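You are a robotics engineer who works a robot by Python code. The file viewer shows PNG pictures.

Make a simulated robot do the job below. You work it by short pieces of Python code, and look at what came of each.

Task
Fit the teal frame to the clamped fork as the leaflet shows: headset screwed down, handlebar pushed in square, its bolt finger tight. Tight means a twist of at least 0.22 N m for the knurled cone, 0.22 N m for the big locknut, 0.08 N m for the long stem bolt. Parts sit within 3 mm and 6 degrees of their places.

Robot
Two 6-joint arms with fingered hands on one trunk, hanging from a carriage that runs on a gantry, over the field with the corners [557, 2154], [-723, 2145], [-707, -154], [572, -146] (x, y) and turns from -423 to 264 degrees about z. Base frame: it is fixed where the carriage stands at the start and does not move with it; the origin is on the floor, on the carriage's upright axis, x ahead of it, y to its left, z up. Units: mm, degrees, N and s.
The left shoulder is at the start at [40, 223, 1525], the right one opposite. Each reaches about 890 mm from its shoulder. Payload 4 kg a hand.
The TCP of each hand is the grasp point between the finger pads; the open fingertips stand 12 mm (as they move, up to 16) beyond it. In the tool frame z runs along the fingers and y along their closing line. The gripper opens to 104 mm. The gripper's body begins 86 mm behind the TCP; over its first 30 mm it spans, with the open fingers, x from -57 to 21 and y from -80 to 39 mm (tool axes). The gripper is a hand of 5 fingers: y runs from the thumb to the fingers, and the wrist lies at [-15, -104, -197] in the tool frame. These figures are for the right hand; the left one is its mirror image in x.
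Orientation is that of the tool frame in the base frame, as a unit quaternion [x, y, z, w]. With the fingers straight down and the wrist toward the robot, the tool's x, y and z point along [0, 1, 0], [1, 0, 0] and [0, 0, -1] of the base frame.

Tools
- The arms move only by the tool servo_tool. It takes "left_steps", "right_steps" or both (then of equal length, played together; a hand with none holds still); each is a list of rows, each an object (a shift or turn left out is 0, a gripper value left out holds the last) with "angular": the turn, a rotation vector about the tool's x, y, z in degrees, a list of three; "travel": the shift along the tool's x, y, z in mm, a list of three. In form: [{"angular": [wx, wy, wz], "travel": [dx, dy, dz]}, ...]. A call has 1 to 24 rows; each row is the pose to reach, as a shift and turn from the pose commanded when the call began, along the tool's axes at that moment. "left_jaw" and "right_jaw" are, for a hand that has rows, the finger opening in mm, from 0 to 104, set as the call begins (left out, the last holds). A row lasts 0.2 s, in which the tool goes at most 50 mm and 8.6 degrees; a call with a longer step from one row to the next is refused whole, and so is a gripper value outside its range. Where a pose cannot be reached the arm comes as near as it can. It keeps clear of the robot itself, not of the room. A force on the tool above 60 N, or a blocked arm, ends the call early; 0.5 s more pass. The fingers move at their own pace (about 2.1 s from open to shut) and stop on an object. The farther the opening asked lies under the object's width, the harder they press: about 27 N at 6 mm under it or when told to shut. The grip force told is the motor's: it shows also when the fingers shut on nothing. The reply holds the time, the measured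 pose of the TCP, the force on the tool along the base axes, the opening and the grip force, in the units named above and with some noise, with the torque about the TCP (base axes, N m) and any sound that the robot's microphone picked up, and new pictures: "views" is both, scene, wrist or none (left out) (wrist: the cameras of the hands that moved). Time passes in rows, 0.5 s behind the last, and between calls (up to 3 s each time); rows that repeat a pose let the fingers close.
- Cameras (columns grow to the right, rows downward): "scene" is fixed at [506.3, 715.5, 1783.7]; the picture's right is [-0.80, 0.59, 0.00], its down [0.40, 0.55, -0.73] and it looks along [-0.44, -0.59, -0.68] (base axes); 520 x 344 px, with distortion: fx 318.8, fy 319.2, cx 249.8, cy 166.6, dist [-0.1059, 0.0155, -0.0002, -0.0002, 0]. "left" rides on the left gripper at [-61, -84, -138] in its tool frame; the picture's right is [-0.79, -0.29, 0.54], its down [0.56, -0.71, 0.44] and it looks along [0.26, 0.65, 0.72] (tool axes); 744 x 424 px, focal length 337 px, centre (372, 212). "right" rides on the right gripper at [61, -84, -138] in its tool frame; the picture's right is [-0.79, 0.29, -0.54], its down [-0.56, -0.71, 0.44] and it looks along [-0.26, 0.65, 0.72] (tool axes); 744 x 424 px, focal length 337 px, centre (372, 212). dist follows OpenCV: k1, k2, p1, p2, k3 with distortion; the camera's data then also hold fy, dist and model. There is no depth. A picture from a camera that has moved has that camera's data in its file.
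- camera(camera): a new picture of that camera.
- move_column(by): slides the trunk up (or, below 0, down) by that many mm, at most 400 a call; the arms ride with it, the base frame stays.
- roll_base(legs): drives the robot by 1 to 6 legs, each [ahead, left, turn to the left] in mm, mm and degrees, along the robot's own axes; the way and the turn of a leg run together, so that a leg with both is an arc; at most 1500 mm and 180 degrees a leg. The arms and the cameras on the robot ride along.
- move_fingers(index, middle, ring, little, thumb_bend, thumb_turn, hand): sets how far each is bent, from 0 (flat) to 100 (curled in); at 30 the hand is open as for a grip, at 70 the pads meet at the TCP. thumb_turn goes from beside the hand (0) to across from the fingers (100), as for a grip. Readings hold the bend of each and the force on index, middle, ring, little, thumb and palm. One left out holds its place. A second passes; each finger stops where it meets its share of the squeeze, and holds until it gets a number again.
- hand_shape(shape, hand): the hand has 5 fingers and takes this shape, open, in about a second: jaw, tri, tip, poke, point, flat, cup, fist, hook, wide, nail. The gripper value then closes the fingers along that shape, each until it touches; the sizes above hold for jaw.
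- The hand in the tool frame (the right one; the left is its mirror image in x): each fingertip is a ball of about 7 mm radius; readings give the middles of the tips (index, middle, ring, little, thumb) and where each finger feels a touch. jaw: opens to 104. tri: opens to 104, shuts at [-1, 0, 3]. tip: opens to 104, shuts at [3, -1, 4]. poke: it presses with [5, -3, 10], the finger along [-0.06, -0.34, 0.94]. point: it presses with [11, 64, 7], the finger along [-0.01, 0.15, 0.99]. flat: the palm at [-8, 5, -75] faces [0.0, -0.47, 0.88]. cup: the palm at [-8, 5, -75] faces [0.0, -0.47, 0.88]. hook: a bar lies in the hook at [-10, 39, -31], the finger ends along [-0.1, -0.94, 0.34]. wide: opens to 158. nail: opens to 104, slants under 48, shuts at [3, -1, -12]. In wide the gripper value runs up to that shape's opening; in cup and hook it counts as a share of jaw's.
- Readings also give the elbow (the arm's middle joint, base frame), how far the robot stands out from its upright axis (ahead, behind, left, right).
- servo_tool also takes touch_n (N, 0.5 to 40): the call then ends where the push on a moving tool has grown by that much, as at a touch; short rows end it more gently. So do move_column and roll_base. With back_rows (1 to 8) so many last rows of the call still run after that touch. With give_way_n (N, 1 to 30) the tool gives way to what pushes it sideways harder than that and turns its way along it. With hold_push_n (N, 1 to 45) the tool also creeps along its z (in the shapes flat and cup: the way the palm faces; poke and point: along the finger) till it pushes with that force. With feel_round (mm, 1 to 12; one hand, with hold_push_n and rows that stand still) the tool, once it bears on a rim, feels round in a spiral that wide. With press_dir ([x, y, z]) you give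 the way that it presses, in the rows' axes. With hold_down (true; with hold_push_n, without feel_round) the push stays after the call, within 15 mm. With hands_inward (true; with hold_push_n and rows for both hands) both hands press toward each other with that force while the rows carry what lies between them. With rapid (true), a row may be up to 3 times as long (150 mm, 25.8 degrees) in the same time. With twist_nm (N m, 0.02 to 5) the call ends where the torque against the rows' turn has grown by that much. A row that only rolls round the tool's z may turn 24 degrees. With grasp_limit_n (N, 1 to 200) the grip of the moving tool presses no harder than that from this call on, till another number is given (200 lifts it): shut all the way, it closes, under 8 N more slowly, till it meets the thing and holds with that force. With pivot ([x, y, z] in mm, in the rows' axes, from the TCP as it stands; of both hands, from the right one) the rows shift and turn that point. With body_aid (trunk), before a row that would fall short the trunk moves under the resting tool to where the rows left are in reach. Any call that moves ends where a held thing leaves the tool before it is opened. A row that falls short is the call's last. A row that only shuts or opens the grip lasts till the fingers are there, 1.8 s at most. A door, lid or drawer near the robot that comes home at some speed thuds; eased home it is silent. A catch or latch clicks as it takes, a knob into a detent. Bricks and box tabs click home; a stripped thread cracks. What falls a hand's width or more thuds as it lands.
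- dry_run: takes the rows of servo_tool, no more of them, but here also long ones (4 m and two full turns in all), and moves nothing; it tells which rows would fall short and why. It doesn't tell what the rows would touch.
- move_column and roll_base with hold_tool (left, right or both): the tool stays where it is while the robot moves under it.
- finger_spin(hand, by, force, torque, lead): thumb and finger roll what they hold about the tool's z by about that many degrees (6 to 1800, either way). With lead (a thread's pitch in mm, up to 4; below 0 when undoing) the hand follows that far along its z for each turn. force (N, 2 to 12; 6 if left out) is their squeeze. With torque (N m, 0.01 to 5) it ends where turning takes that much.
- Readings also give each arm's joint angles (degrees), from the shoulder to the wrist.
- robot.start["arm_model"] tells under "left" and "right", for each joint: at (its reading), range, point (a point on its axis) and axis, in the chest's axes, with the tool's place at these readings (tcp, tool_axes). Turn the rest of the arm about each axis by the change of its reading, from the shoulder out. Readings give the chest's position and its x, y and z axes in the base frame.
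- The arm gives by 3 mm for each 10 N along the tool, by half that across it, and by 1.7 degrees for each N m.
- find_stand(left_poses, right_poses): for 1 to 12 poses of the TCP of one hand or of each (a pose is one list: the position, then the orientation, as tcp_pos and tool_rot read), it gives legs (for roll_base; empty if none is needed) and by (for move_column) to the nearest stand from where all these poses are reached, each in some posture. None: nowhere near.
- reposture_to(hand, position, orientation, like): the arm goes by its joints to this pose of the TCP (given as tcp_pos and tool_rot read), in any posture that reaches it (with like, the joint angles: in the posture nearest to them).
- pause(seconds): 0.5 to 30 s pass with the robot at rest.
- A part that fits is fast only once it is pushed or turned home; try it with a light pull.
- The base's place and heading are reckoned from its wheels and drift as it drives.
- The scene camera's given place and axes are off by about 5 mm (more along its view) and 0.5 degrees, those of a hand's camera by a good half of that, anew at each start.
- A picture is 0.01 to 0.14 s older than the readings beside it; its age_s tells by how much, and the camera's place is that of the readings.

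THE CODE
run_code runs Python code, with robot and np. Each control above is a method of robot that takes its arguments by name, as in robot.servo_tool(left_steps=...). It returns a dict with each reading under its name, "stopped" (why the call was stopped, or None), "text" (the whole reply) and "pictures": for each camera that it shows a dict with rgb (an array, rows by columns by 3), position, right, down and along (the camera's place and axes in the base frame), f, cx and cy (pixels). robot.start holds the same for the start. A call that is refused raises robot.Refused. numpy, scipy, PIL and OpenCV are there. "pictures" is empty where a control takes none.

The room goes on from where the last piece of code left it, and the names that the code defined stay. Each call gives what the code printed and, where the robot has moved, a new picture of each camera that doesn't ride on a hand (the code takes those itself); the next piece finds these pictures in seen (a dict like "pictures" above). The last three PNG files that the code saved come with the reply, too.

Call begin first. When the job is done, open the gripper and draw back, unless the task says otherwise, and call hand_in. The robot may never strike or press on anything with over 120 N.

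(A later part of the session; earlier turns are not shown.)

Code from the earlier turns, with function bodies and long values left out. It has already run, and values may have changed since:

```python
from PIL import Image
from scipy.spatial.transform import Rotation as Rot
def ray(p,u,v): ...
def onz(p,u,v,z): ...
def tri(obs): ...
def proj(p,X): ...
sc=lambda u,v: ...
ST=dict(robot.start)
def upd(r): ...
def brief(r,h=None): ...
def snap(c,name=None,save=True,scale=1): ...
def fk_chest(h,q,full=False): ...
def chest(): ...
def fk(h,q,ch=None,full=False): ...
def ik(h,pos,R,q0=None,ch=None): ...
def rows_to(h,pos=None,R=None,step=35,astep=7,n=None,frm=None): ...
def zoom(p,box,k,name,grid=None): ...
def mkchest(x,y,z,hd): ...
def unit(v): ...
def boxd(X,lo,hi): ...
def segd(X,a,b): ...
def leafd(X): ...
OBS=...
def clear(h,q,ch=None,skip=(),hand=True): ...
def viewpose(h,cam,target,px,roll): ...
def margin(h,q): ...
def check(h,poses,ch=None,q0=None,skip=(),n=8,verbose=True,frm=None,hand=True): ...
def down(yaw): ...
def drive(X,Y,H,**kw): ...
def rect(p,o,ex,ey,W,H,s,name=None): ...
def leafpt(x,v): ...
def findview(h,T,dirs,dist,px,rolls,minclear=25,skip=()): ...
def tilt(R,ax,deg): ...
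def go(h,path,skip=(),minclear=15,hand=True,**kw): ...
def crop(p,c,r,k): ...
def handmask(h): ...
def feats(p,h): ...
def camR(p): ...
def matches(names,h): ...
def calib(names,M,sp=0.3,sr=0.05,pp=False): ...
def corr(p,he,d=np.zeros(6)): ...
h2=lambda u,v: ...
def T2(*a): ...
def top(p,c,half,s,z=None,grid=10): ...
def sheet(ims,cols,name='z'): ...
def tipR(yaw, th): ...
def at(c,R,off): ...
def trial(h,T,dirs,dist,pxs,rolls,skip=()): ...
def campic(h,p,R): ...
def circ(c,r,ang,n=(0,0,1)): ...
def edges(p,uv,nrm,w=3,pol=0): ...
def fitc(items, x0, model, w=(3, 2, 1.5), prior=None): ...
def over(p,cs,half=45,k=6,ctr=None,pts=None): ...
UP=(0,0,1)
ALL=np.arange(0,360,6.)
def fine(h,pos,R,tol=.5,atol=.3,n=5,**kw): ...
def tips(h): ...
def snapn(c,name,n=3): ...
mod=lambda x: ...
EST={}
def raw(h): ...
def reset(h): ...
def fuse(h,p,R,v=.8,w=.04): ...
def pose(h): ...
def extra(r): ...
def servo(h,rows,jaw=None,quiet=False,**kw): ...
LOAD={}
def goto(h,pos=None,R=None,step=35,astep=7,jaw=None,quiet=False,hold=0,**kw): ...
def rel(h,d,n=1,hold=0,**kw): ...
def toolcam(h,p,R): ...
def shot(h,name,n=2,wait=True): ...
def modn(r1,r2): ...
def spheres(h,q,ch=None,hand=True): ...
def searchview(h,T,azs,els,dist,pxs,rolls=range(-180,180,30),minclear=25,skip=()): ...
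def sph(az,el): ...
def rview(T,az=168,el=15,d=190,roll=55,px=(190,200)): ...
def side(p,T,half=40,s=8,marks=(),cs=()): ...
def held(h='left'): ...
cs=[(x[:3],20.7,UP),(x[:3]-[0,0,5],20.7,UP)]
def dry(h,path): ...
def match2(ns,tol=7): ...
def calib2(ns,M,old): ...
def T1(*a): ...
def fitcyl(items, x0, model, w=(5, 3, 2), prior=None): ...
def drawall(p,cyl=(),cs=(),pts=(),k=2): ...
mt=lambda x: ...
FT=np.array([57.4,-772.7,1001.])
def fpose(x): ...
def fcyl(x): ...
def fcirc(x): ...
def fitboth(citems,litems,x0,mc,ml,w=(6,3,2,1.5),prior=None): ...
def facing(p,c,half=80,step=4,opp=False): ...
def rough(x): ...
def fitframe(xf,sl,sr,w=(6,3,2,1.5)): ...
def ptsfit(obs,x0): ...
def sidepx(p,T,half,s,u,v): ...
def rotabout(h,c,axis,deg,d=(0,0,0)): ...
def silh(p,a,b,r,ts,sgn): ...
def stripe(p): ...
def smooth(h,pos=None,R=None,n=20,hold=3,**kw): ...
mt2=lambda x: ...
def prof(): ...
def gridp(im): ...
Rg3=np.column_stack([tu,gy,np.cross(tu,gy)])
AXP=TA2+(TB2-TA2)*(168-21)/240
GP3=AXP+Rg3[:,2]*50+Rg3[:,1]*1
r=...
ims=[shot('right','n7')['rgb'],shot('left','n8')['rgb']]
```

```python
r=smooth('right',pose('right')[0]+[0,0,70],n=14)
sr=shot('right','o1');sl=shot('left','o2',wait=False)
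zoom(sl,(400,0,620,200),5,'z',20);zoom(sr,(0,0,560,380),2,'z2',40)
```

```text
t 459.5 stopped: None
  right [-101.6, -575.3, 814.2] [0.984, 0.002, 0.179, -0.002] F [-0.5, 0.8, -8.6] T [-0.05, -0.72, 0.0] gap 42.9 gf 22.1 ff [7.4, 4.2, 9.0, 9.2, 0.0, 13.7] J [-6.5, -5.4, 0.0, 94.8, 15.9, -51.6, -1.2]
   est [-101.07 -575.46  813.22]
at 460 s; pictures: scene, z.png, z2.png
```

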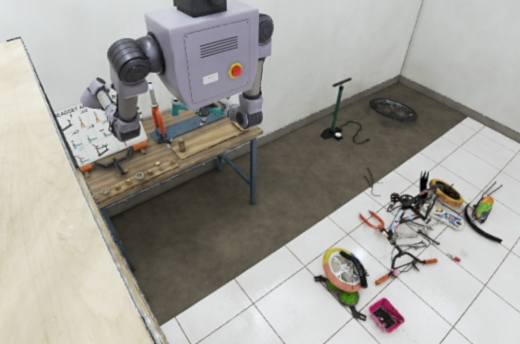

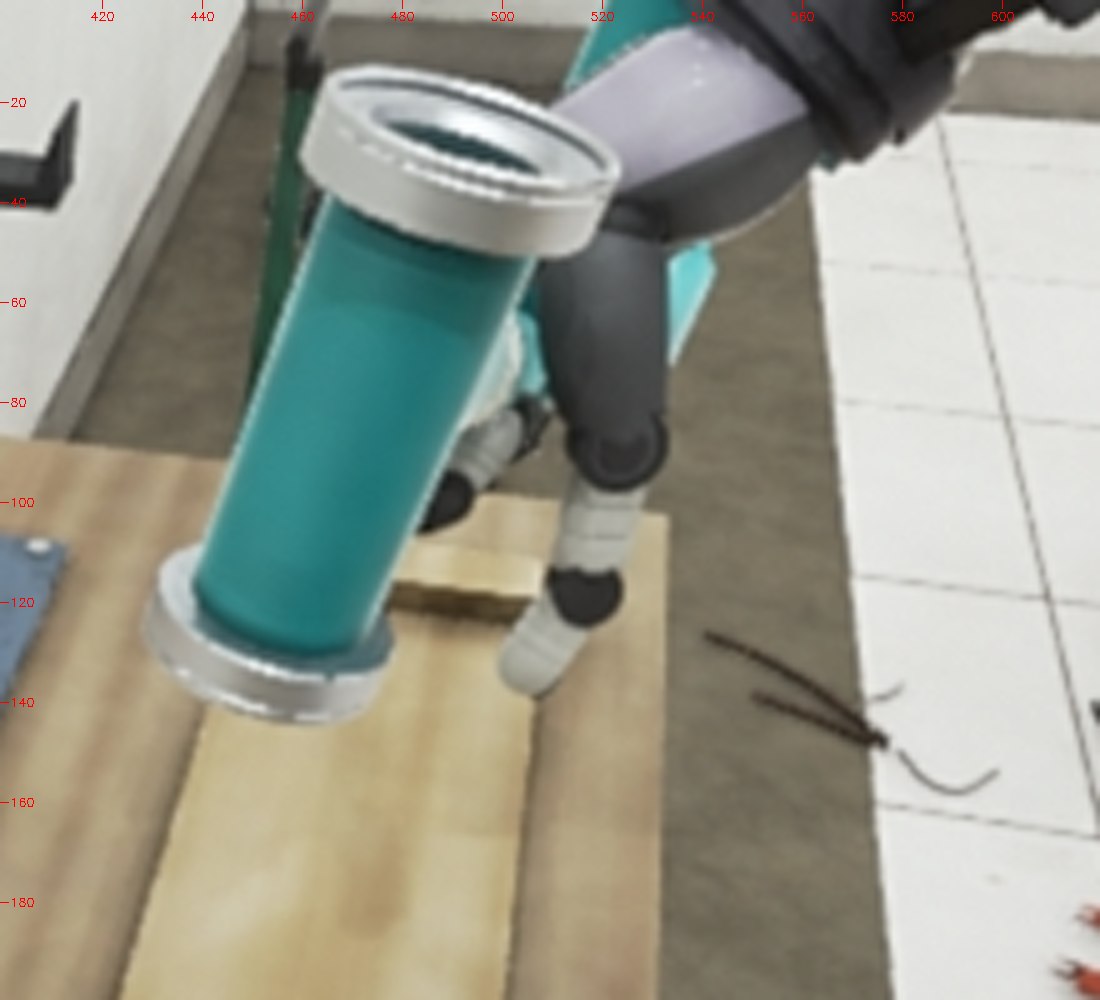

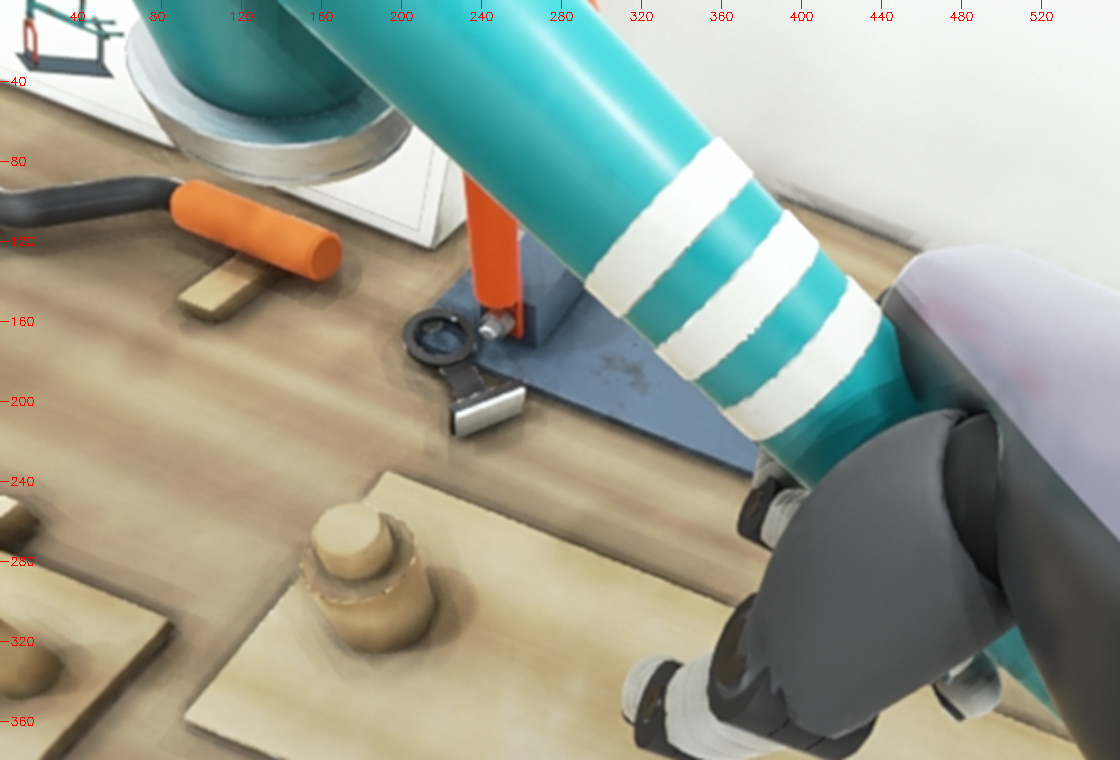

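```python
xf,e=ptsfit([(sl,[0,0,93.5],(493,26)),(sl,[0,0,9],(454,121)),(sr,[0,0,9],(133,26)),(sr,[-101,0,27.2],(371,147))],[35,-590,880,-15,-5,-6]);print(xf,e)
def fitframe2(xf,sls,sr,w=(4,3,2,1.5)):
    o,R=fpose(xf);ci=[];li=[]
    for sl in sls:
        ci+=[(sl,0,facing(sl,o,75),0),(sl,2,facing(sl,o,80,opp=True),0)]
        li+=[(sl,0,np.linspace(.1,.85,25),1),(sl,0,np.linspace(.1,.85,25),-1)]
    if sr is not None:
        ci+=[(sr,0,facing(sr,o,55),0)];li+=[(sr,1,np.linspace(.18,.38,25),1),(sr,1,np.linspace(.18,.38,25),-1)]
    return fitboth(ci,li,xf,fcirc,fcyl,w,prior=[20,20,20,20,20,5])
xf,e=fitframe2(xf,[sl],sr);print(xf,e)
sheet([drawall(sr,fcyl(xf),fcirc(xf),k=2)[:600,:1000],drawall(sl,fcyl(xf),fcirc(xf),k=4)[:600,1650:2150]],2)
```

```text
[  20.78 -599.03  883.52   -8.93  -12.95   -3.56] [ 0.3 -1.   2.   3.3  1.1 -0.7 -0.3 -0.2]
[  18.37 -599.55  883.71   -8.01  -11.17   -6.78] 0.3391121622565339
at 460 s; pictures: none, as the robot has not moved
```

View /workdir/runs/start0/z.png

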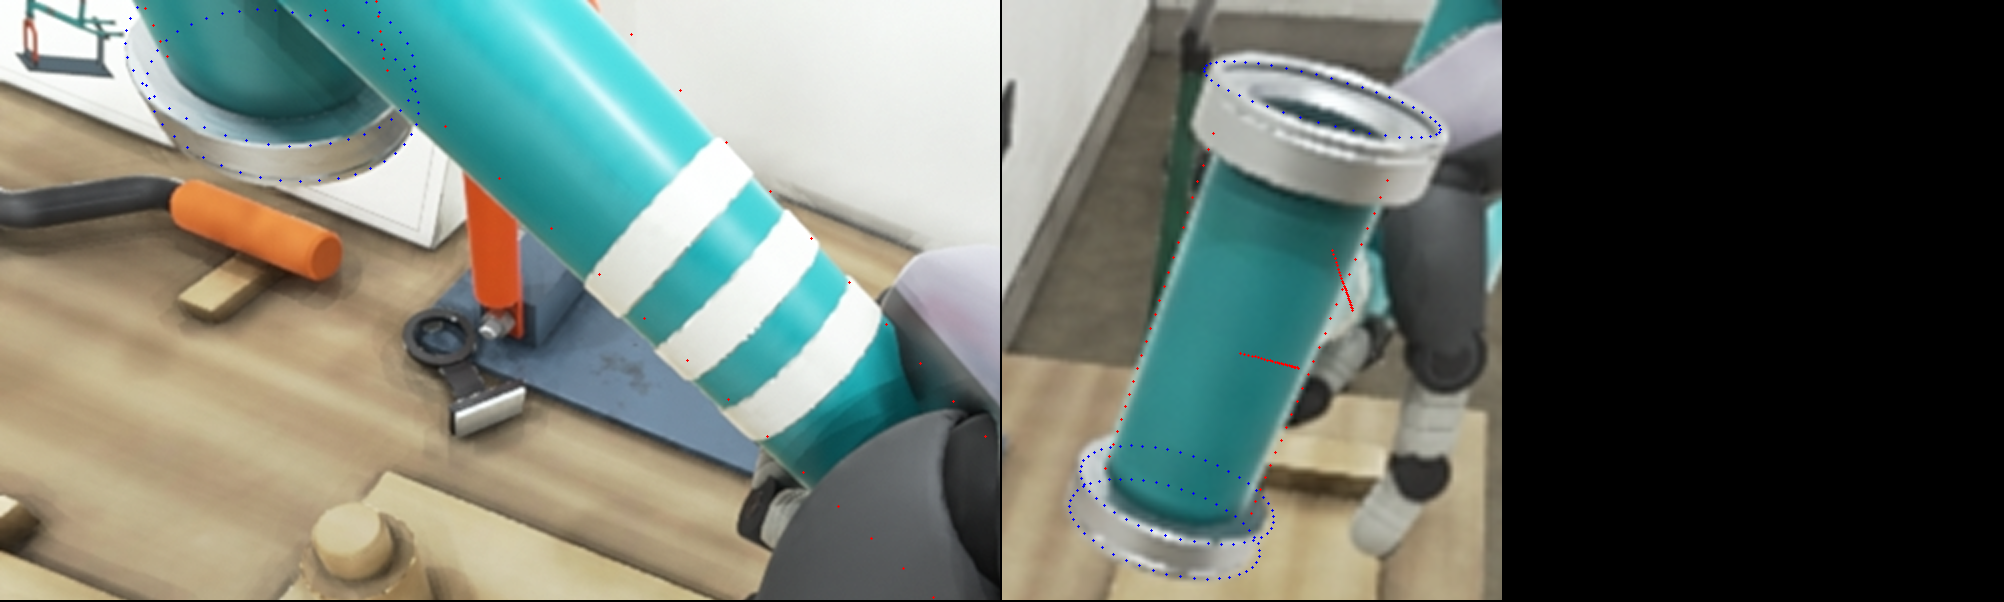

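```python
xf=np.array([19.5,-599.3,883.6,-8.5,-12,-5.5])
def attach(xf):
    global FIN
    o,R=fpose(xf);p0,R0=pose('right');FIN=(R0.T@(o-p0),R0.T@R)
def handfor(o,R=None):
    R=Rot.from_euler('z',.4,degrees=True).as_matrix() if R is None else R
    Rh=R@FIN[1].T;return np.array(o,float)-Rh@FIN[0],Rh
def framenow():
    p0,R0=pose('right');e=Rot.from_matrix(R0@FIN[1]).as_euler('ZYX',degrees=True);return np.r_[p0+R0@FIN[0],e[2],e[1],e[0]]
attach(xf)
path=[handfor([10,-640,1000]),handfor(FT+[0,60,40]),handfor(FT+[0,0,30]),handfor(FT-[0,0,133])]
print(dry('right',path))
for p,R in path: print(p,ik('right',p,R)[0],ik('right',p,R,ch=mkchest(100,-133,1370,-89.6))[0])
```

```text
right hand would fall short: row 2, 3 (row 2: the arm would meet the robot's body; short by 62.0 mm and 0.0 degrees; another posture of the arm reaches the last pose; with body_aid the robot looks for a place from which the rows are in reach)
right fingertips at the last pose, as now bent (base frame): [[-79.0, -751.0, 879.0], [-94.0, -754.0, 872.0], [-111.0, -748.0, 877.0], [-124.0, -747.0, 869.0], [-77.0, -721.0, 830.0]]
[-124.17 -622.46  958.82] [ 10.12  -8.29   0.   105.75   2.27 -89.21  -1.77] [ 11.45  -0.6    0.   110.26   9.68 -94.76   1.32]
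[ -76.77 -695.16  999.82] [ 23.77 -14.24   0.    92.55  -4.01 -89.44  -0.09] [ 25.5   -8.5    0.    97.11   1.73 -95.72   0.63]
[ -76.77 -755.16  989.82] [ 33.01 -11.34   0.    75.81  -1.07 -81.8    2.  ] [ 34.12  -6.66   0.    80.63   3.61 -87.75   1.36]
[ -76.77 -755.16  826.82] [ 34.58  -8.6    0.    43.14   2.18 -50.69   0.41] [ 31.98  -5.14   0.    54.15   5.94 -59.29  -1.92]
at 460 s; pictures: scene
```

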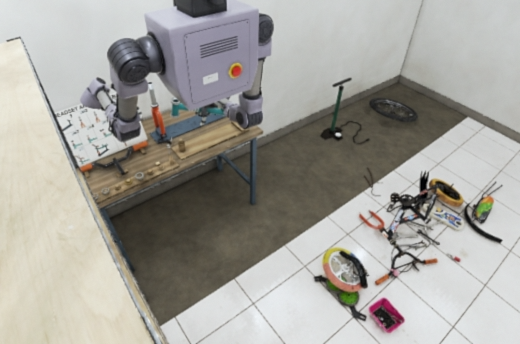

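```python
def basemove(dx=0,dy=0,dz=0):
    c0,_=chest()
    if dz: r=upd(robot.move_column(by=dz))
    if dx or dy:
        x,y,hd=ST['robot x, y, heading'];drive(x+dx,y+dy,hd)
    upd(robot.pause(seconds=.5));c1,_=chest();print('chest moved',c1-c0)
    for h in EST:
        EST[h]['p']=EST[h]['p']+(c1-c0);EST[h]['v']+=1.5;EST[h]['w']+=.02;print(h,raw(h)[0]-EST[h]['p']);fuse(h,*raw(h))
go('left',[([260,-620,990],tilt(down(-140),'y',-32))],step=20,astep=4)
basemove(dx=30)
print(ST['right_finger forces'],ST['right_ft_force'])
path=[handfor([10,-640,1020]),handfor(FT+[-50,10,45]),handfor(FT+[0,0,35]),handfor(FT-[0,0,133])]
print(dry('right',path))
```

```text
check left err 0.0 margin 13 dq 6 clear (91, 'shelf', 'upper') q [  23.   13.    0.   89.   62. -102.  -25.]
t 461.3 stopped: None
  left [259.7, -616.8, 991.0] [0.871, -0.406, -0.251, -0.118] F [0.0, -0.2, -0.3] T [0.02, -0.02, -0.03] gap 58.2 gf 0.0 ff [0.1, 0.0, 0.0, 0.0, 0.1, 0.0] J [22.5, 13.1, 0.0, 89.9, 61.8, -102.0, -24.1]
base [96.7, -128.1, -89.6] None [90.8, -130.2, 1400.5]
chest moved [29.6  1.9  0.5]
left [-0.79  0.43  0.34]
right [-0.05 -2.33  0.68]
[7.4, 4.2, 9.1, 9.2, 0.0, 13.7] [0.4, -0.4, -8.2]
every row is in reach
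right fingertips at the last pose, as now bent (base frame): [[-79.0, -751.0, 879.0], [-93.0, -754.0, 872.0], [-110.0, -748.0, 877.0], [-123.0, -747.0, 869.0], [-76.0, -721.0, 831.0]]
at 463 s; pictures: scene
```

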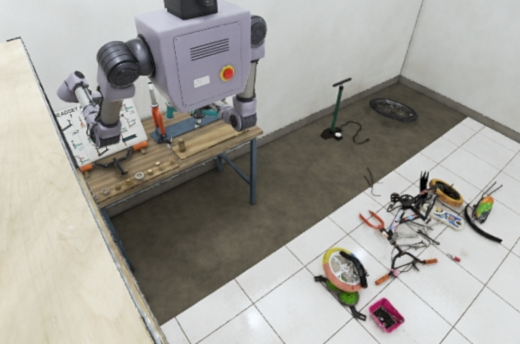

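```python
r=smooth('right',*path[0],n=21)
r=smooth('right',*path[1],n=21,quiet=True)
r=smooth('right',*path[2],n=12)
OBS['frame']=lambda X:np.minimum(segd(X,FT+[0,0,10],FT+[0,0,125])-26,segd(X,FT+[0,0,90],FT+[-300,0,10])-60)
def searchview2(h,T,azs,els,dist,pxs,rolls,minclear=25,skip=()):
  out=[]
  for az in azs:
   for el in els:
    for px in pxs:
      for roll in rolls:
        p,R=viewpose(h,np.array(T)+dist*sph(az,el),T,px,roll)
        q,e=ik(h,p,R)
        if e<1 and margin(h,q)>5 and q[3]>30 and q[1]>-9 and q[5]<-15:
            c=clear(h,q,skip=skip)
            if c[0]>minclear: print(len(out),az,el,px,roll,p.round(),q.round(),c);out.append((p,R,q))
  return out
V=searchview2('left',FT+[0,0,40],(0,20,60,75,90),(8,),230,[(560,200)],range(-120,61,30))
```

```text
t 467.8 stopped: None
  right [-123.0, -622.5, 980.1] [0.992, 0.046, 0.077, -0.089] F [0.0, -0.1, -8.4] T [0.04, -0.58, -0.02] gap 43.0 gf 22.7 ff [7.4, 4.1, 8.8, 10.7, 0.0, 13.4] J [11.1, -2.7, 0.0, 108.9, 7.5, -93.2, 0.2]
   est [-123.57 -622.48  979.48]
t 475.8 stopped: None
  right [-76.1, -754.3, 995.2] [0.992, 0.046, 0.077, -0.089] F [-0.4, 0.9, -7.1] T [0.04, -0.62, 0.03] gap 43.0 gf 22.1 ff [7.4, 4.1, 8.9, 11.1, 0.0, 13.3] J [33.0, -7.6, 0.0, 77.4, 2.5, -83.5, 1.0]
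   est [ -76.5  -754.81  994.97]
0 20 8 (560, 200) -120 [ 123. -686.  986.] [ 19.  -1.   0.  78.  63. -76.  63.] (58, 'fork', 'f0')
1 20 8 (560, 200) -90 [ 140. -724.  965.] [ 26.   0.   0.  66.  67. -66.  28.] (53, 'fork', 'f0')
2 20 8 (560, 200) -60 [ 155. -768.  968.] [ 33.   2.   0.  54.  75. -60.  -8.] (64, 'frame', 'f0')
3 20 8 (560, 200) -30 [ 165. -805.  994.] [ 40.   4.   0.  45.  85. -58. -44.] (65, 'frame', 'f0')
4 20 8 (560, 200) 0 [ 166. -827. 1035.] [ 42.   4.   0.  47.  92. -60. -72.] (46, 'frame', 'f0')
at 476 s; pictures: scene
```

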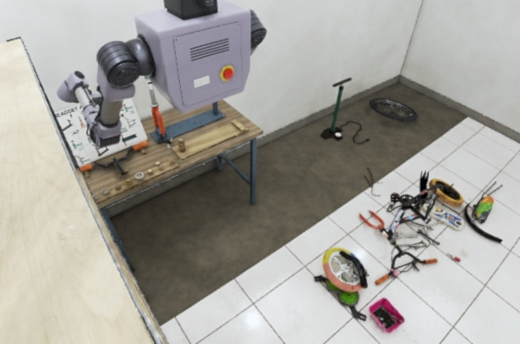

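```python
V0=V
V=searchview2('left',FT+[0,0,40],(45,55,65,75),(12,25),260,[(640,100),(680,250),(500,60)],range(-120,61,30))
```

```text
0 45 12 (640, 100) -30 [ 207. -696.  960.] [  7.  -8.   0.  98.  23. -54.  20.] (126, 'frame', 'f0')
1 45 12 (640, 100) 0 [ 236. -737. 1000.] [  9.  -7.   0.  99.  23. -44.  -6.] (115, 'frame', 'f0')
2 45 12 (640, 100) 30 [ 242. -762. 1059.] [ 10.  -8.   0. 103.  29. -37. -37.] (98, 'frame', 'f0')
3 45 12 (640, 100) 60 [ 226. -763. 1121.] [  9.  -9.   0. 109.  43. -37. -74.] (80, 'frame', 'f0')
4 45 12 (680, 250) 0 [ 229. -748. 1020.] [  6.  -7.   0.  97.  32. -27.   4.] (113, 'frame', 'f0')
5 45 12 (680, 250) 30 [ 228. -764. 1077.] [  8.  -3.   0. 101.  57. -26. -39.] (94, 'frame', 'f0')
6 45 12 (680, 250) 60 [ 206. -759. 1132.] [ 10.   0.   0. 105.  77. -33. -78.] (76, 'frame', 'f0')
7 45 12 (500, 60) -90 [ 108. -623.  984.] [  5.  -7.   0.  98.  54. -71.  42.] (93, 'frame', 'f0')
8 45 12 (500, 60) -60 [ 148. -656.  961.] [  9.  -5.   0.  95.  45. -68.  18.] (91, 'frame', 'f0')
9 45 12 (500, 60) -30 [ 188. -697.  966.] [ 12.  -5.   0.  95.  36. -64.  -4.] (91, 'frame', 'f0')
10 45 12 (500, 60) 0 [ 216. -735.  999.] [ 14.  -7.   0.  97.  28. -58. -28.] (78, 'frame', 'f0')
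11 45 25 (680, 250) 60 [ 189. -775. 1155.] [ 16.  -8.   0. 108.  45. -47. -57.] (70, 'frame', 'f0')
12 45 25 (500, 60) -60 [ 159. -646.  996.] [ 13.  -9.   0. 102.  29. -85.  29.] (90, 'frame', 'f0')
13 45 25 (500, 60) -30 [ 197. -688. 1001.] [ 17.  -9.   0.  99.  21. -81.   3.] (82, 'frame', 'f0')
at 476 s; pictures: none, as the robot has not moved
```

```python
VA=viewpose('left',FT+[0,0,45]+220*sph(8,10),FT+[0,0,45],(540,130),-70)
VB=viewpose('left',FT+[0,0,45]+250*sph(47,10),FT+[0,0,45],(520,110),-60)
print(ik('left',*VA),ik('left',*VB))
go('left',[VA],step=20,astep=4);sa=shot('left','p1')
go('left',[VB],step=20,astep=4);sb=shot('left','p2');sr=shot('right','p3',wait=False)
xf=framenow();print(xf)
cs=fcirc(xf)+[(FT,12.5,UP)]
sheet([side(sa,FT+[0,0,45],100,3.6,cs=cs),side(sb,FT+[0,0,45],100,3.6,cs=cs),drawall(sr,fcyl(xf),cs,k=1)],2)
```

```text
(array([ 53.34,   1.45,   0.  ,  20.89,  68.76, -76.02, -14.66]), 17.028257186037276) (array([  7.31,  -7.58,   0.  ,  94.3 ,  43.09, -56.5 ,  19.17]), 2.1524680055814112e-13)
check left err 17.0 margin 17 dq 22 clear (47, 'frame', 'f0') q [ 53.   1.   0.  21.  69. -76. -15.]
Traceback (most recent call last):
  File "code107", line 5, in <module>
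    go('left',[VA],step=20,astep=4);sa=shot('left','p1')
    ~~^^^^^^^^^^^^^^^^^^^^^^^^^^^^^
  File "code16", line 6, in go
    if e>1.5 or w[0]<minclear: raise RuntimeError('path not ok')
                               ^^^^^^^^^^^^^^^^^^^^^^^^^^^^^^^^^
RuntimeError: path not ok
at 476 s; pictures: none, as the robot has not moved
```

```python
VA=viewpose('left',FT+[0,0,45]+230*sph(18,10),FT+[0,0,45],(550,170),-65)
go('left',[VA],step=20,astep=4);sa=shot('left','p1')
go('left',[VB],step=20,astep=4);sb=shot('left','p2');sr=shot('right','p3',wait=False)
xf=framenow();print(xf)
cs=fcirc(xf)+[(FT,12.5,UP)]
sheet([side(sa,FT+[0,0,45],100,3.6,cs=cs),side(sb,FT+[0,0,45],100,3.6,cs=cs),drawall(sr,fcyl(xf),cs,k=1)],2)
```

```text
check left err 0.0 margin 19 dq 8 clear (58, 'frame', 'f0') q [ 35.   2.   0.  54.  70. -67.  -2.]
t 479.7 stopped: None
  left [154.0, -754.3, 970.8] [0.825, -0.065, -0.552, -0.099] F [0.7, 0.6, 0.7] T [0.01, 0.0, -0.01] gap 58.2 gf 0.2 ff [0.0, 0.0, 0.0, 0.0, 0.0, 0.0] J [35.1, 1.9, 0.0, 53.4, 69.9, -67.3, -2.0]
check left err 0.0 margin 15 dq 26 clear (58, 'frame', 'f0') q [  7.  -8.   0.  94.  43. -57.  19.]
t 481.7 stopped: None
  left [140.4, -680.7, 967.1] [0.854, 0.068, -0.517, 0.005] F [-0.1, 0.3, 1.3] T [0.02, -0.02, -0.04] gap 58.2 gf 0.1 ff [0.1, 0.1, 0.0, 0.1, 0.1, 0.1] J [6.9, -8.0, 0.0, 94.8, 42.3, -56.6, 19.6]
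[  57.64 -771.82 1035.67    0.      0.02    0.41]
at 482 s; pictures: scene, z.png
```

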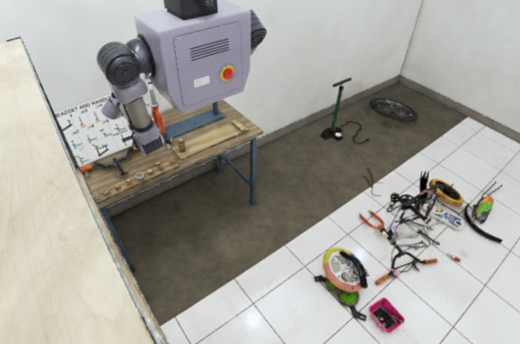

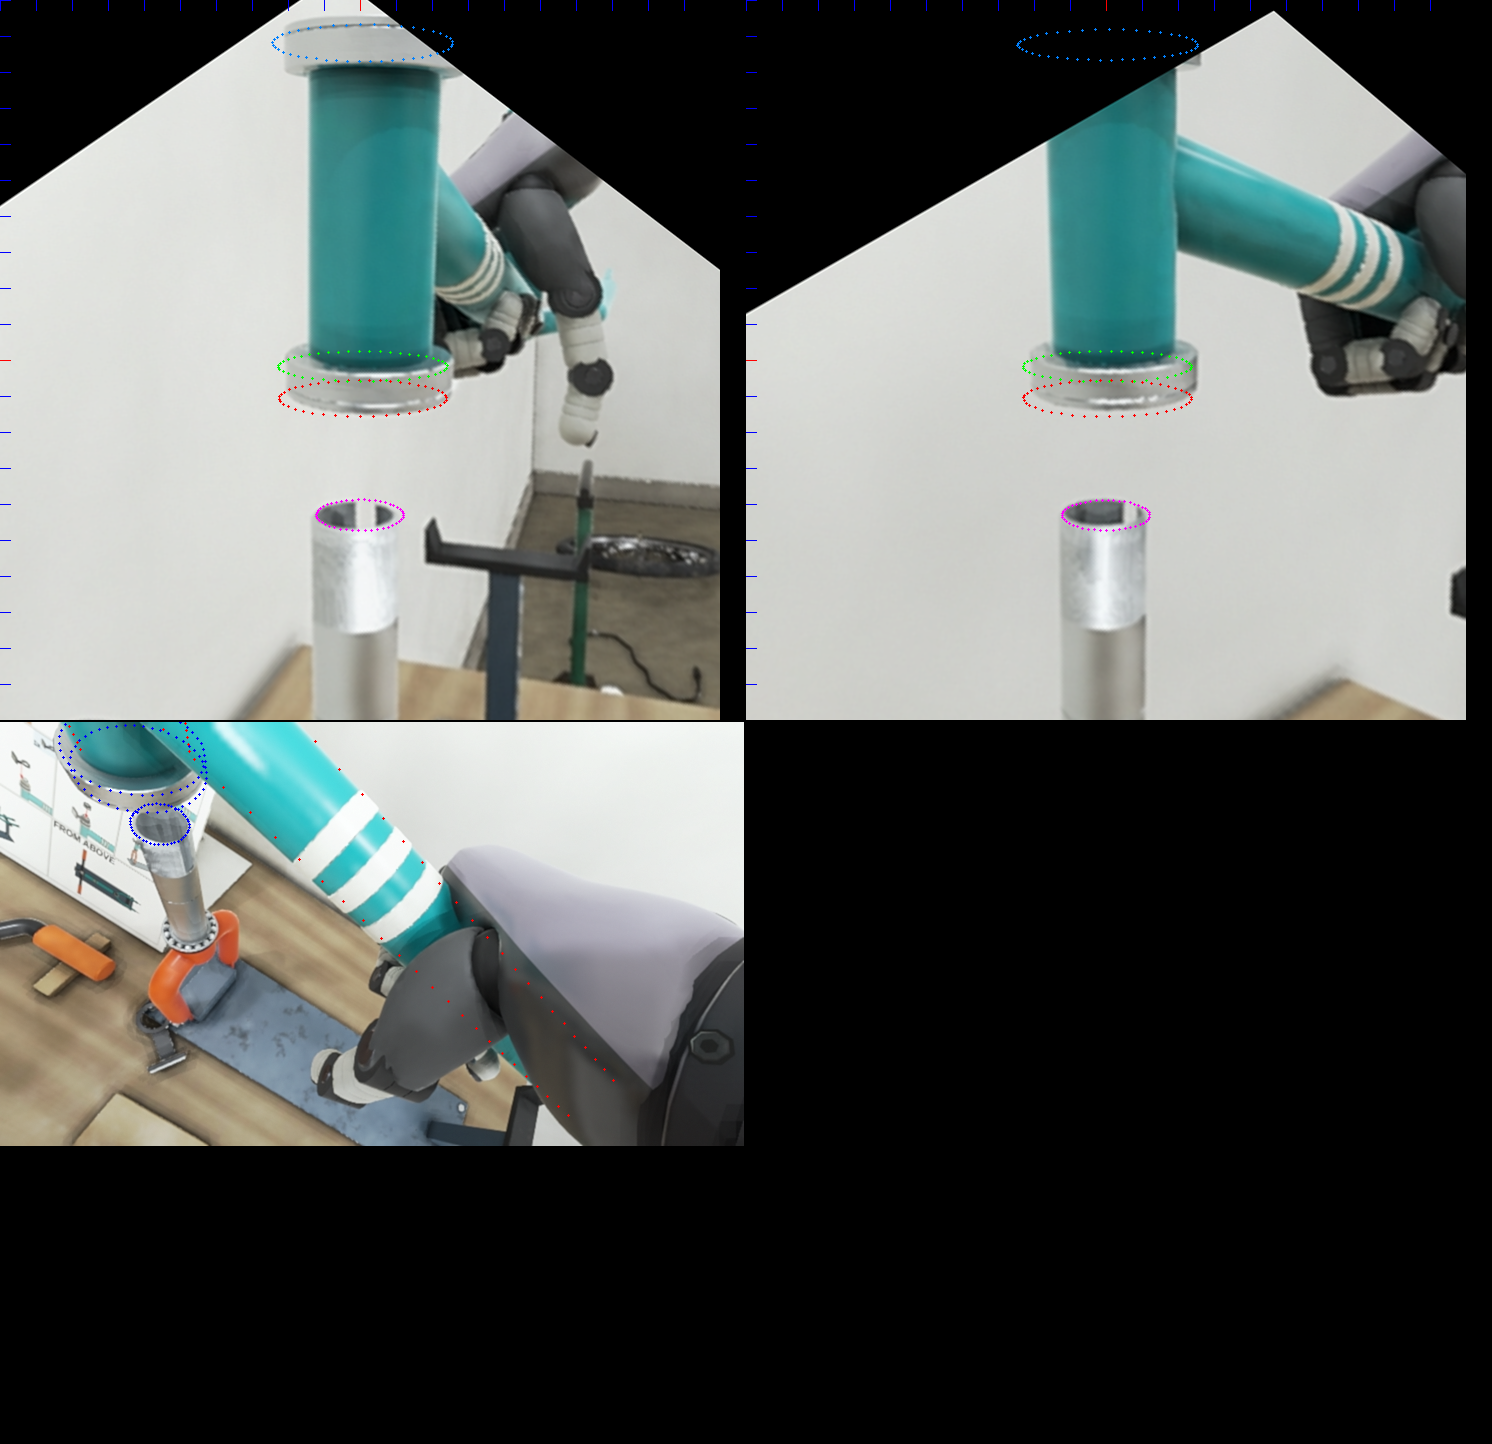

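```python
def axis1(p,c,z0,z1,r,sides=((0,1),(0,1)),w=(8,4,2)):
    # lateral place of a near-vertical cylinder in one view: returns offset at z0, tilt (deg), radius
    d=np.array([c[0],c[1],0])-p['position'];ex=np.cross(unit([d[0],d[1],0]),[0,0,1.])
    m=lambda x:[(np.array([c[0],c[1],z0])+ex*x[0],np.array([c[0],c[1],z1])+ex*x[1],x[2])]
    x,e=fitcyl([(p,0,np.linspace(*sides[0],30),1),(p,0,np.linspace(*sides[1],30),-1)],[c[2],c[2],r],m,w=w,prior=[20,20,1])
    return x,e,ex,m(x)
def cmp(p,zb,off=3,hs=((0,1),(0,1)),zt=None):
    xs,e1,ex,m1=axis1(p,[FT[0],FT[1],-1],900,min(995,zb-14),12.5)
    xh,e2,ex,m2=axis1(p,[FT[0],FT[1],off],zb+15,zb+(zt or 70),17.7,hs)
    z1=min(995,zb-14);ts=np.degrees((xs[1]-xs[0])/(z1-900));th=np.degrees((xh[1]-xh[0])/((zt or 70)-15))
    s_top=xs[1];hb=xh[0]-np.radians(th)*15
    print('ex',ex[:2],'steerer',xs,round(ts,2),round(e1,2),'head',xh,round(th,2),round(e2,2),'-> offset',round(hb-s_top,2),'tilt',round(th-ts,2))
    return ex[:2],hb-s_top,th-ts,m1+m2
ra=cmp(sa,1037);rb=cmp(sb,1037,2,zt=58)
A_=np.array([ra[0],rb[0]]);print('offset',np.linalg.solve(A_,[ra[1],rb[1]]),'lean',np.linalg.solve(A_,[ra[2],rb[2]]))
x1,e=fitc([(sr,0,facing(sr,FT,75),0)],[57.6,-771.8,1036],lambda x:[(x[:3],23.3,UP)],prior=[5,5,.02]);x2_,e2=fitc([(sr,0,ALL,0)],[*FT],lambda x:[(x[:3],11.1,UP)],prior=[5,5,.02],w=(4,2,1.5));print(x1,e,x2_,e2)
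sheet([drawall(sa,ra[3],k=2)[:700,800:1488],drawall(sb,rb[3],k=2)[:700,800:1488]],2);Image.fromarray(side(sr,FT+[0,0,15],45,9,cs=[(x1,23.3,UP),(x2_,11.1,UP)])).save('z2.png')
```

```text
ex [-0.3   0.95] steerer [-1.57 -1.3  12.81] 0.16 0.24 head [ 3.08  3.55 17.1 ] 0.49 0.04 -> offset 4.25 tilt 0.32
ex [-0.73  0.68] steerer [-0.72 -1.03 12.38] -0.19 0.02 head [ 2.16  1.5  16.94] -0.88 0.02 -> offset 3.42 tilt -0.69
offset [-0.73  4.22] lean [1.79 0.91]
[  58.86 -770.44 1036.  ] 0.25225575490654767 [  56.73 -773.06 1001.  ] 0.032528656345512975
at 482 s; pictures: z.png, z2.png
```

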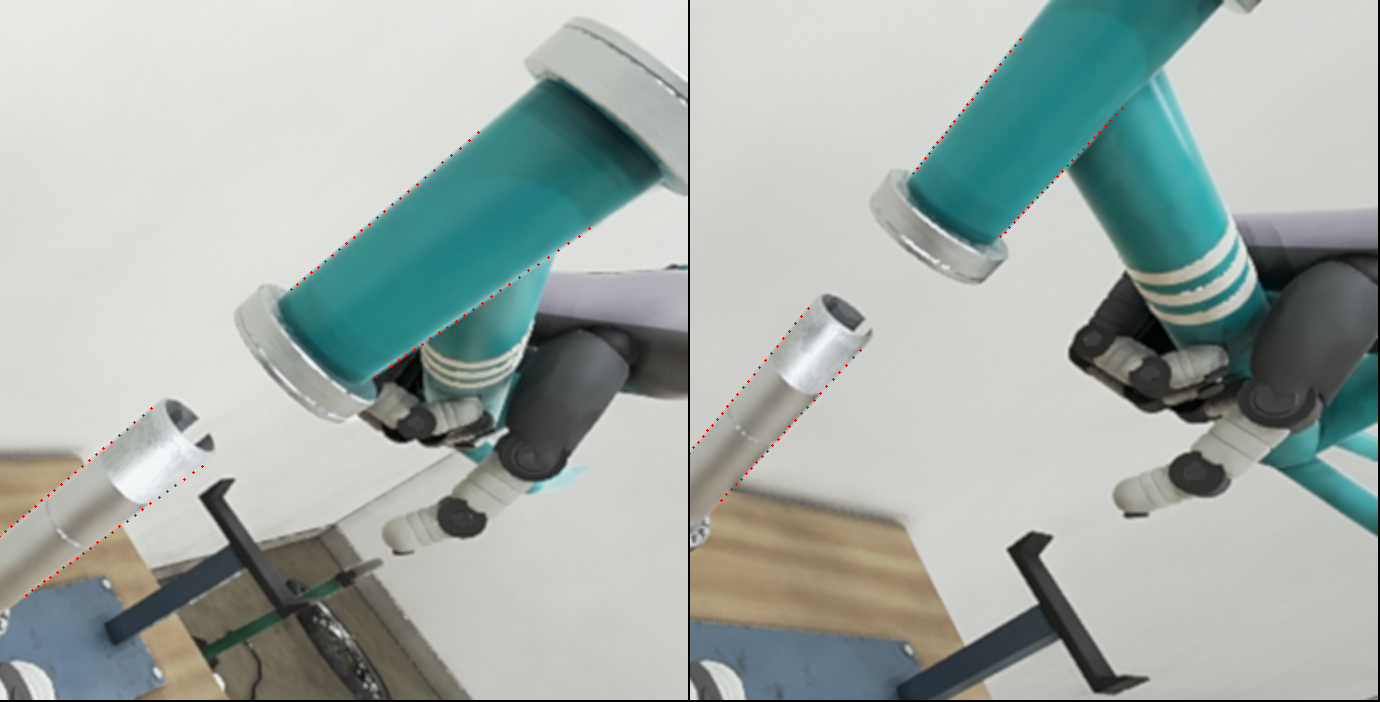

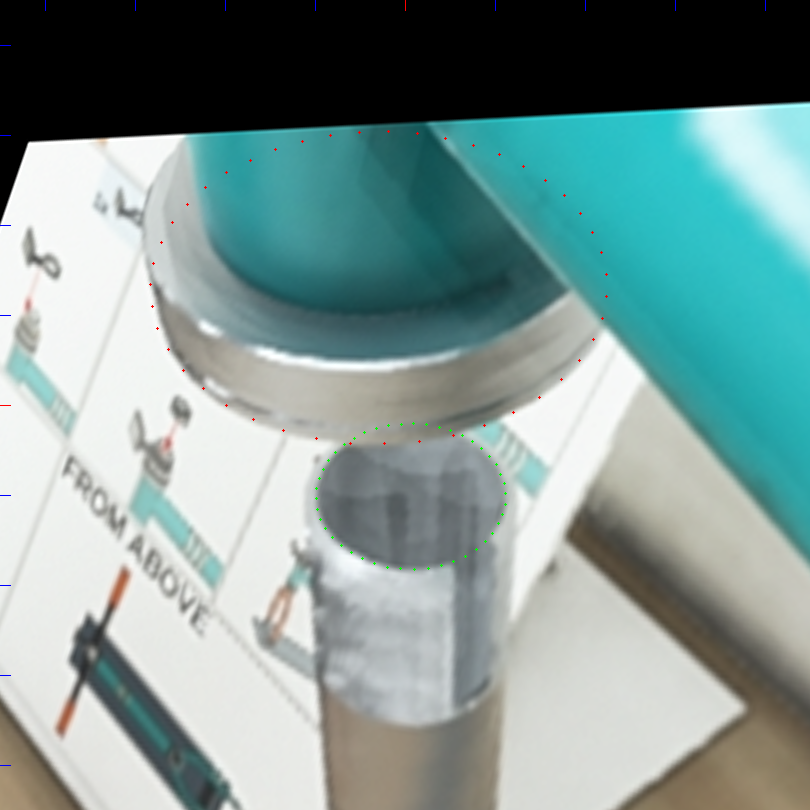

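```python
def fixframe(off=(0,0),lean=(0,0),dz=0,dyaw=0,n=8,about=0,**kw):
    xf=framenow();o,R=fpose(xf);p0,R0=pose('right');o=o+R[:,2]*about
    Q=Rot.from_rotvec(np.radians([lean[1],-lean[0],dyaw])).as_matrix()
    r=smooth('right',o+Q@(p0-o)+[-off[0],-off[1],dz],Q@R0,n=n,**kw);return r
fixframe((-.4,4.3),(1.4,.8),-27,n=14)
sb=shot('left','p2');sr=shot('right','p3',wait=False)
go('left',[VA],step=20,astep=4);sa=shot('left','p1')
ra=cmp(sa,1010,-1,zt=78);rb=cmp(sb,1010,-1,zt=78)
A_=np.array([ra[0],rb[0]]);print('offset',np.linalg.solve(A_,[ra[1],rb[1]]),'lean',np.linalg.solve(A_,[ra[2],rb[2]]))
sheet([side(sa,FT+[0,0,30],80,4,marks=[FT]),side(sb,FT+[0,0,30],80,4,marks=[FT]),side(sr,FT,45,7),drawall(sb,rb[3],k=2)[:630,800:1440]],2)
```

```text
t 485.7 stopped: None
  right [-74.7, -758.0, 965.0] [0.99, 0.047, 0.089, -0.096] F [-0.7, -0.3, -7.4] T [0.07, -0.62, -0.02] gap 42.9 gf 22.3 ff [7.2, 4.0, 9.0, 11.4, 0.0, 13.1] J [33.0, -6.7, 0.0, 72.2, 4.9, -78.9, 1.0]
   est [ -74.98 -758.    964.66]
check left err 0.0 margin 21 dq 26 clear (58, 'frame', 'f0') q [ 35.   2.   0.  54.  70. -67.  -2.]
t 487.7 stopped: None
  left [155.0, -751.0, 970.0] [0.826, -0.062, -0.552, -0.098] F [0.5, 0.6, -0.1] T [0.04, 0.02, 0.02] gap 58.2 gf 0.0 ff [0.0, 0.0, 0.0, 0.1, 0.0, 0.0] J [34.6, 1.9, 0.0, 54.3, 69.6, -67.4, -1.3]
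ex [-0.31  0.95] steerer [-1.24 -0.97 12.77] 0.16 0.2 head [ 0.04  0.38 16.89] 0.3 0.24 -> offset 0.93 tilt 0.14
ex [-0.73  0.68] steerer [-0.75 -1.16 12.37] -0.25 0.02 head [-0.65 -1.23 16.68] -0.52 0.01 -> offset 0.65 tilt -0.27
offset [0.04 0.99] lean [0.73 0.38]
at 488 s; pictures: scene, z.png
```

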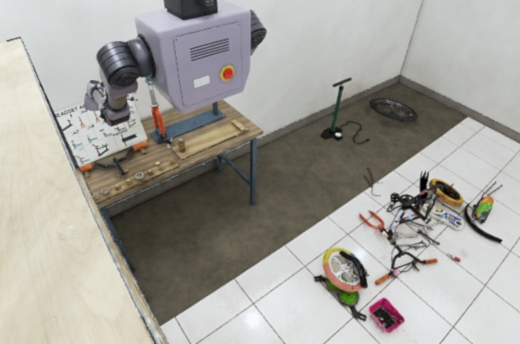

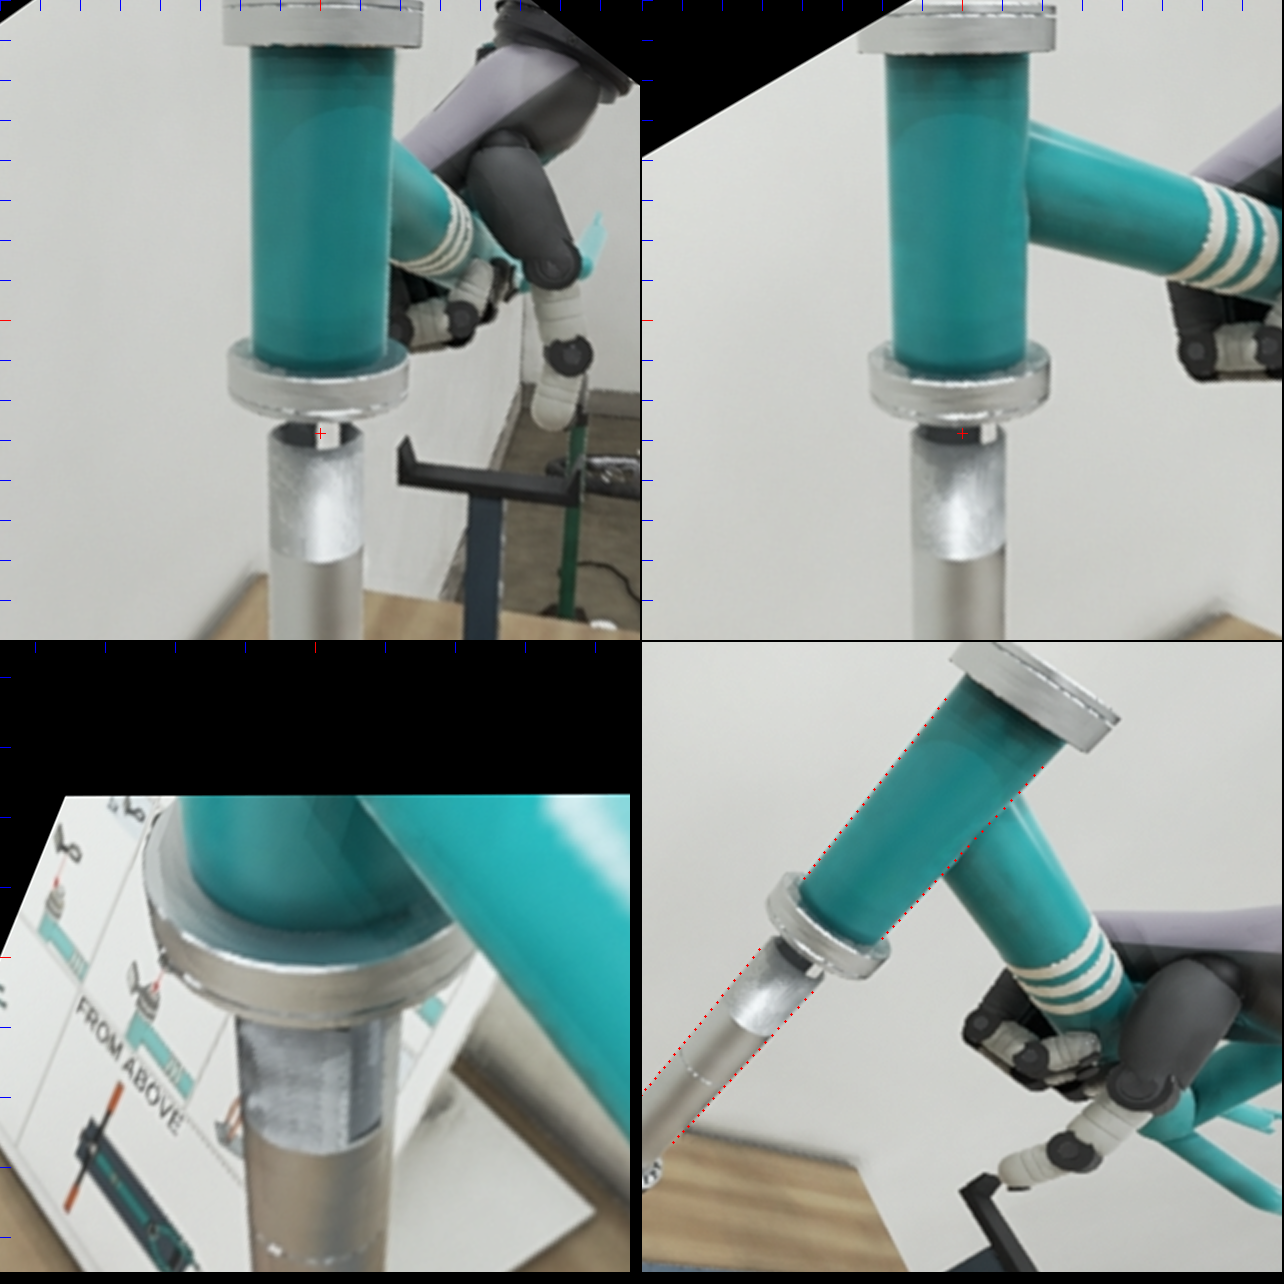

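```python
fixframe((0,.8),(.5,.3),0,n=3,quiet=True)
r=upd(robot.pause(seconds=1));F0=np.array(r['right_mean force']);T0=np.array(r['right_wrist_torque']);print(F0,T0)
for k in range(4):
    r=rel('right',[0,0,-15],8,hold=3,touch_n=3,quiet=True)
    print(pose('right')[0],np.array(r.get('right_mean force',r['right_ft_force']))-F0,np.array(r['right_wrist_torque'])-T0)
    if r['stopped']: break
sa=shot('left','p1');sr=shot('right','p3',wait=False)
sheet([side(sa,FT+[0,0,-20],90,4),sr['rgb']],2)
```

```text
[-0.01 -0.02 -8.27] [ 0.06 -0.63  0.02]
[ -75.05 -758.61  948.53] [0.01 0.1  0.16] [ 0.   -0.03 -0.06]
[ -75.09 -758.74  933.61] [1.34 0.64 0.56] [0.   0.03 0.04]
t 497.2 stopped: stopped in row 7 (right hand): the force on the tool changed by as much as was asked; the commanded pose now lies on the row's line, as far along as the tool got
  right [-75.1, -758.3, 924.1] [0.99, 0.047, 0.095, -0.096] F [3.6, -0.7, -9.0] T [0.08, -0.42, 0.03] gap 42.9 gf 23.5 ff [7.6, 3.9, 9.5, 11.6, 0.0, 13.8] J [32.5, -6.0, 0.0, 65.7, 6.3, -72.1, 0.2]
   est [ -75.09 -758.74  924.1 ]
   >> ["stopped in row 7 (right hand): the force on the tool changed by as much as was asked; the commanded pose now lies on the row's line, as far along as the tool got"]
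[ -75.09 -758.74  924.1 ] [ 3.61 -0.68 -0.73] [0.02 0.21 0.01]
at 498 s; pictures: scene, z.png
```

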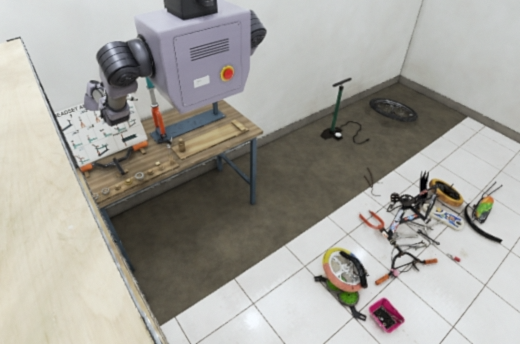

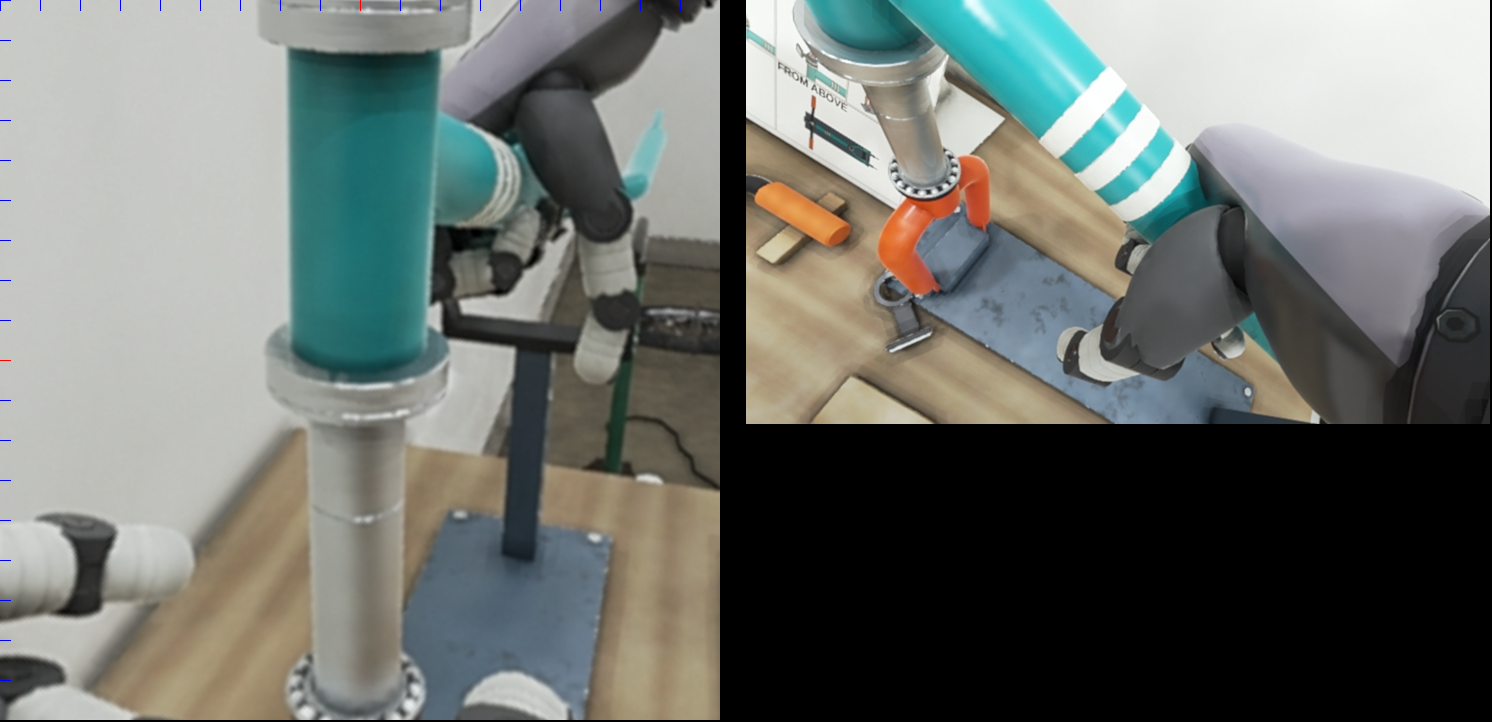

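```python
def wrench(h,t=.8):
    r=upd(robot.pause(seconds=t));return np.array(r[h+'_mean force']),np.array(r[h+'_wrist_torque'])
for k in range(14):
    F,T=wrench('right');dF=F-F0;dT=T-T0
    zb=framenow()[2];print(round(zb,1),dF,dT)
    if dF[2]>4 or zb<915: break
    lat=np.clip(dF[:2]*.25,-1,1)*(np.abs(dF[:2])>.6)
    rel('right',[*lat,0],1,quiet=True)
    if np.linalg.norm(dF[:2])<3: r=rel('right',[0,0,-9],5,touch_n=4,quiet=True)
sa=shot('left','p1');sr=shot('right','p3',wait=False)
sheet([sa['rgb'],sr['rgb']],2);Image.fromarray(side(sa,[-315,-775,870],110,4)).save('z2.png')
```

```text
969.0 [ 2.83 -0.39  0.16] [0.03 0.16 0.  ]
960.3 [ 0.34 -0.04 -0.09] [ 0.02  0.05 -0.01]
951.4 [0.2  0.02 0.2 ] [ 0.05  0.02 -0.05]
942.5 [0.1  0.   0.12] [ 0.02 -0.02 -0.06]
933.5 [ 1.85 -0.24  0.57] [ 0.03  0.08 -0.02]
924.5 [-0.07 -0.4  -0.2 ] [ 0.08  0.02 -0.04]
915.5 [ 0.02 -0.68 -0.25] [ 0.08  0.   -0.1 ]
906.5 [ 0.1  -0.39  0.11] [ 0.   -0.04 -0.03]
at 518 s; pictures: scene, z.png, z2.png
```

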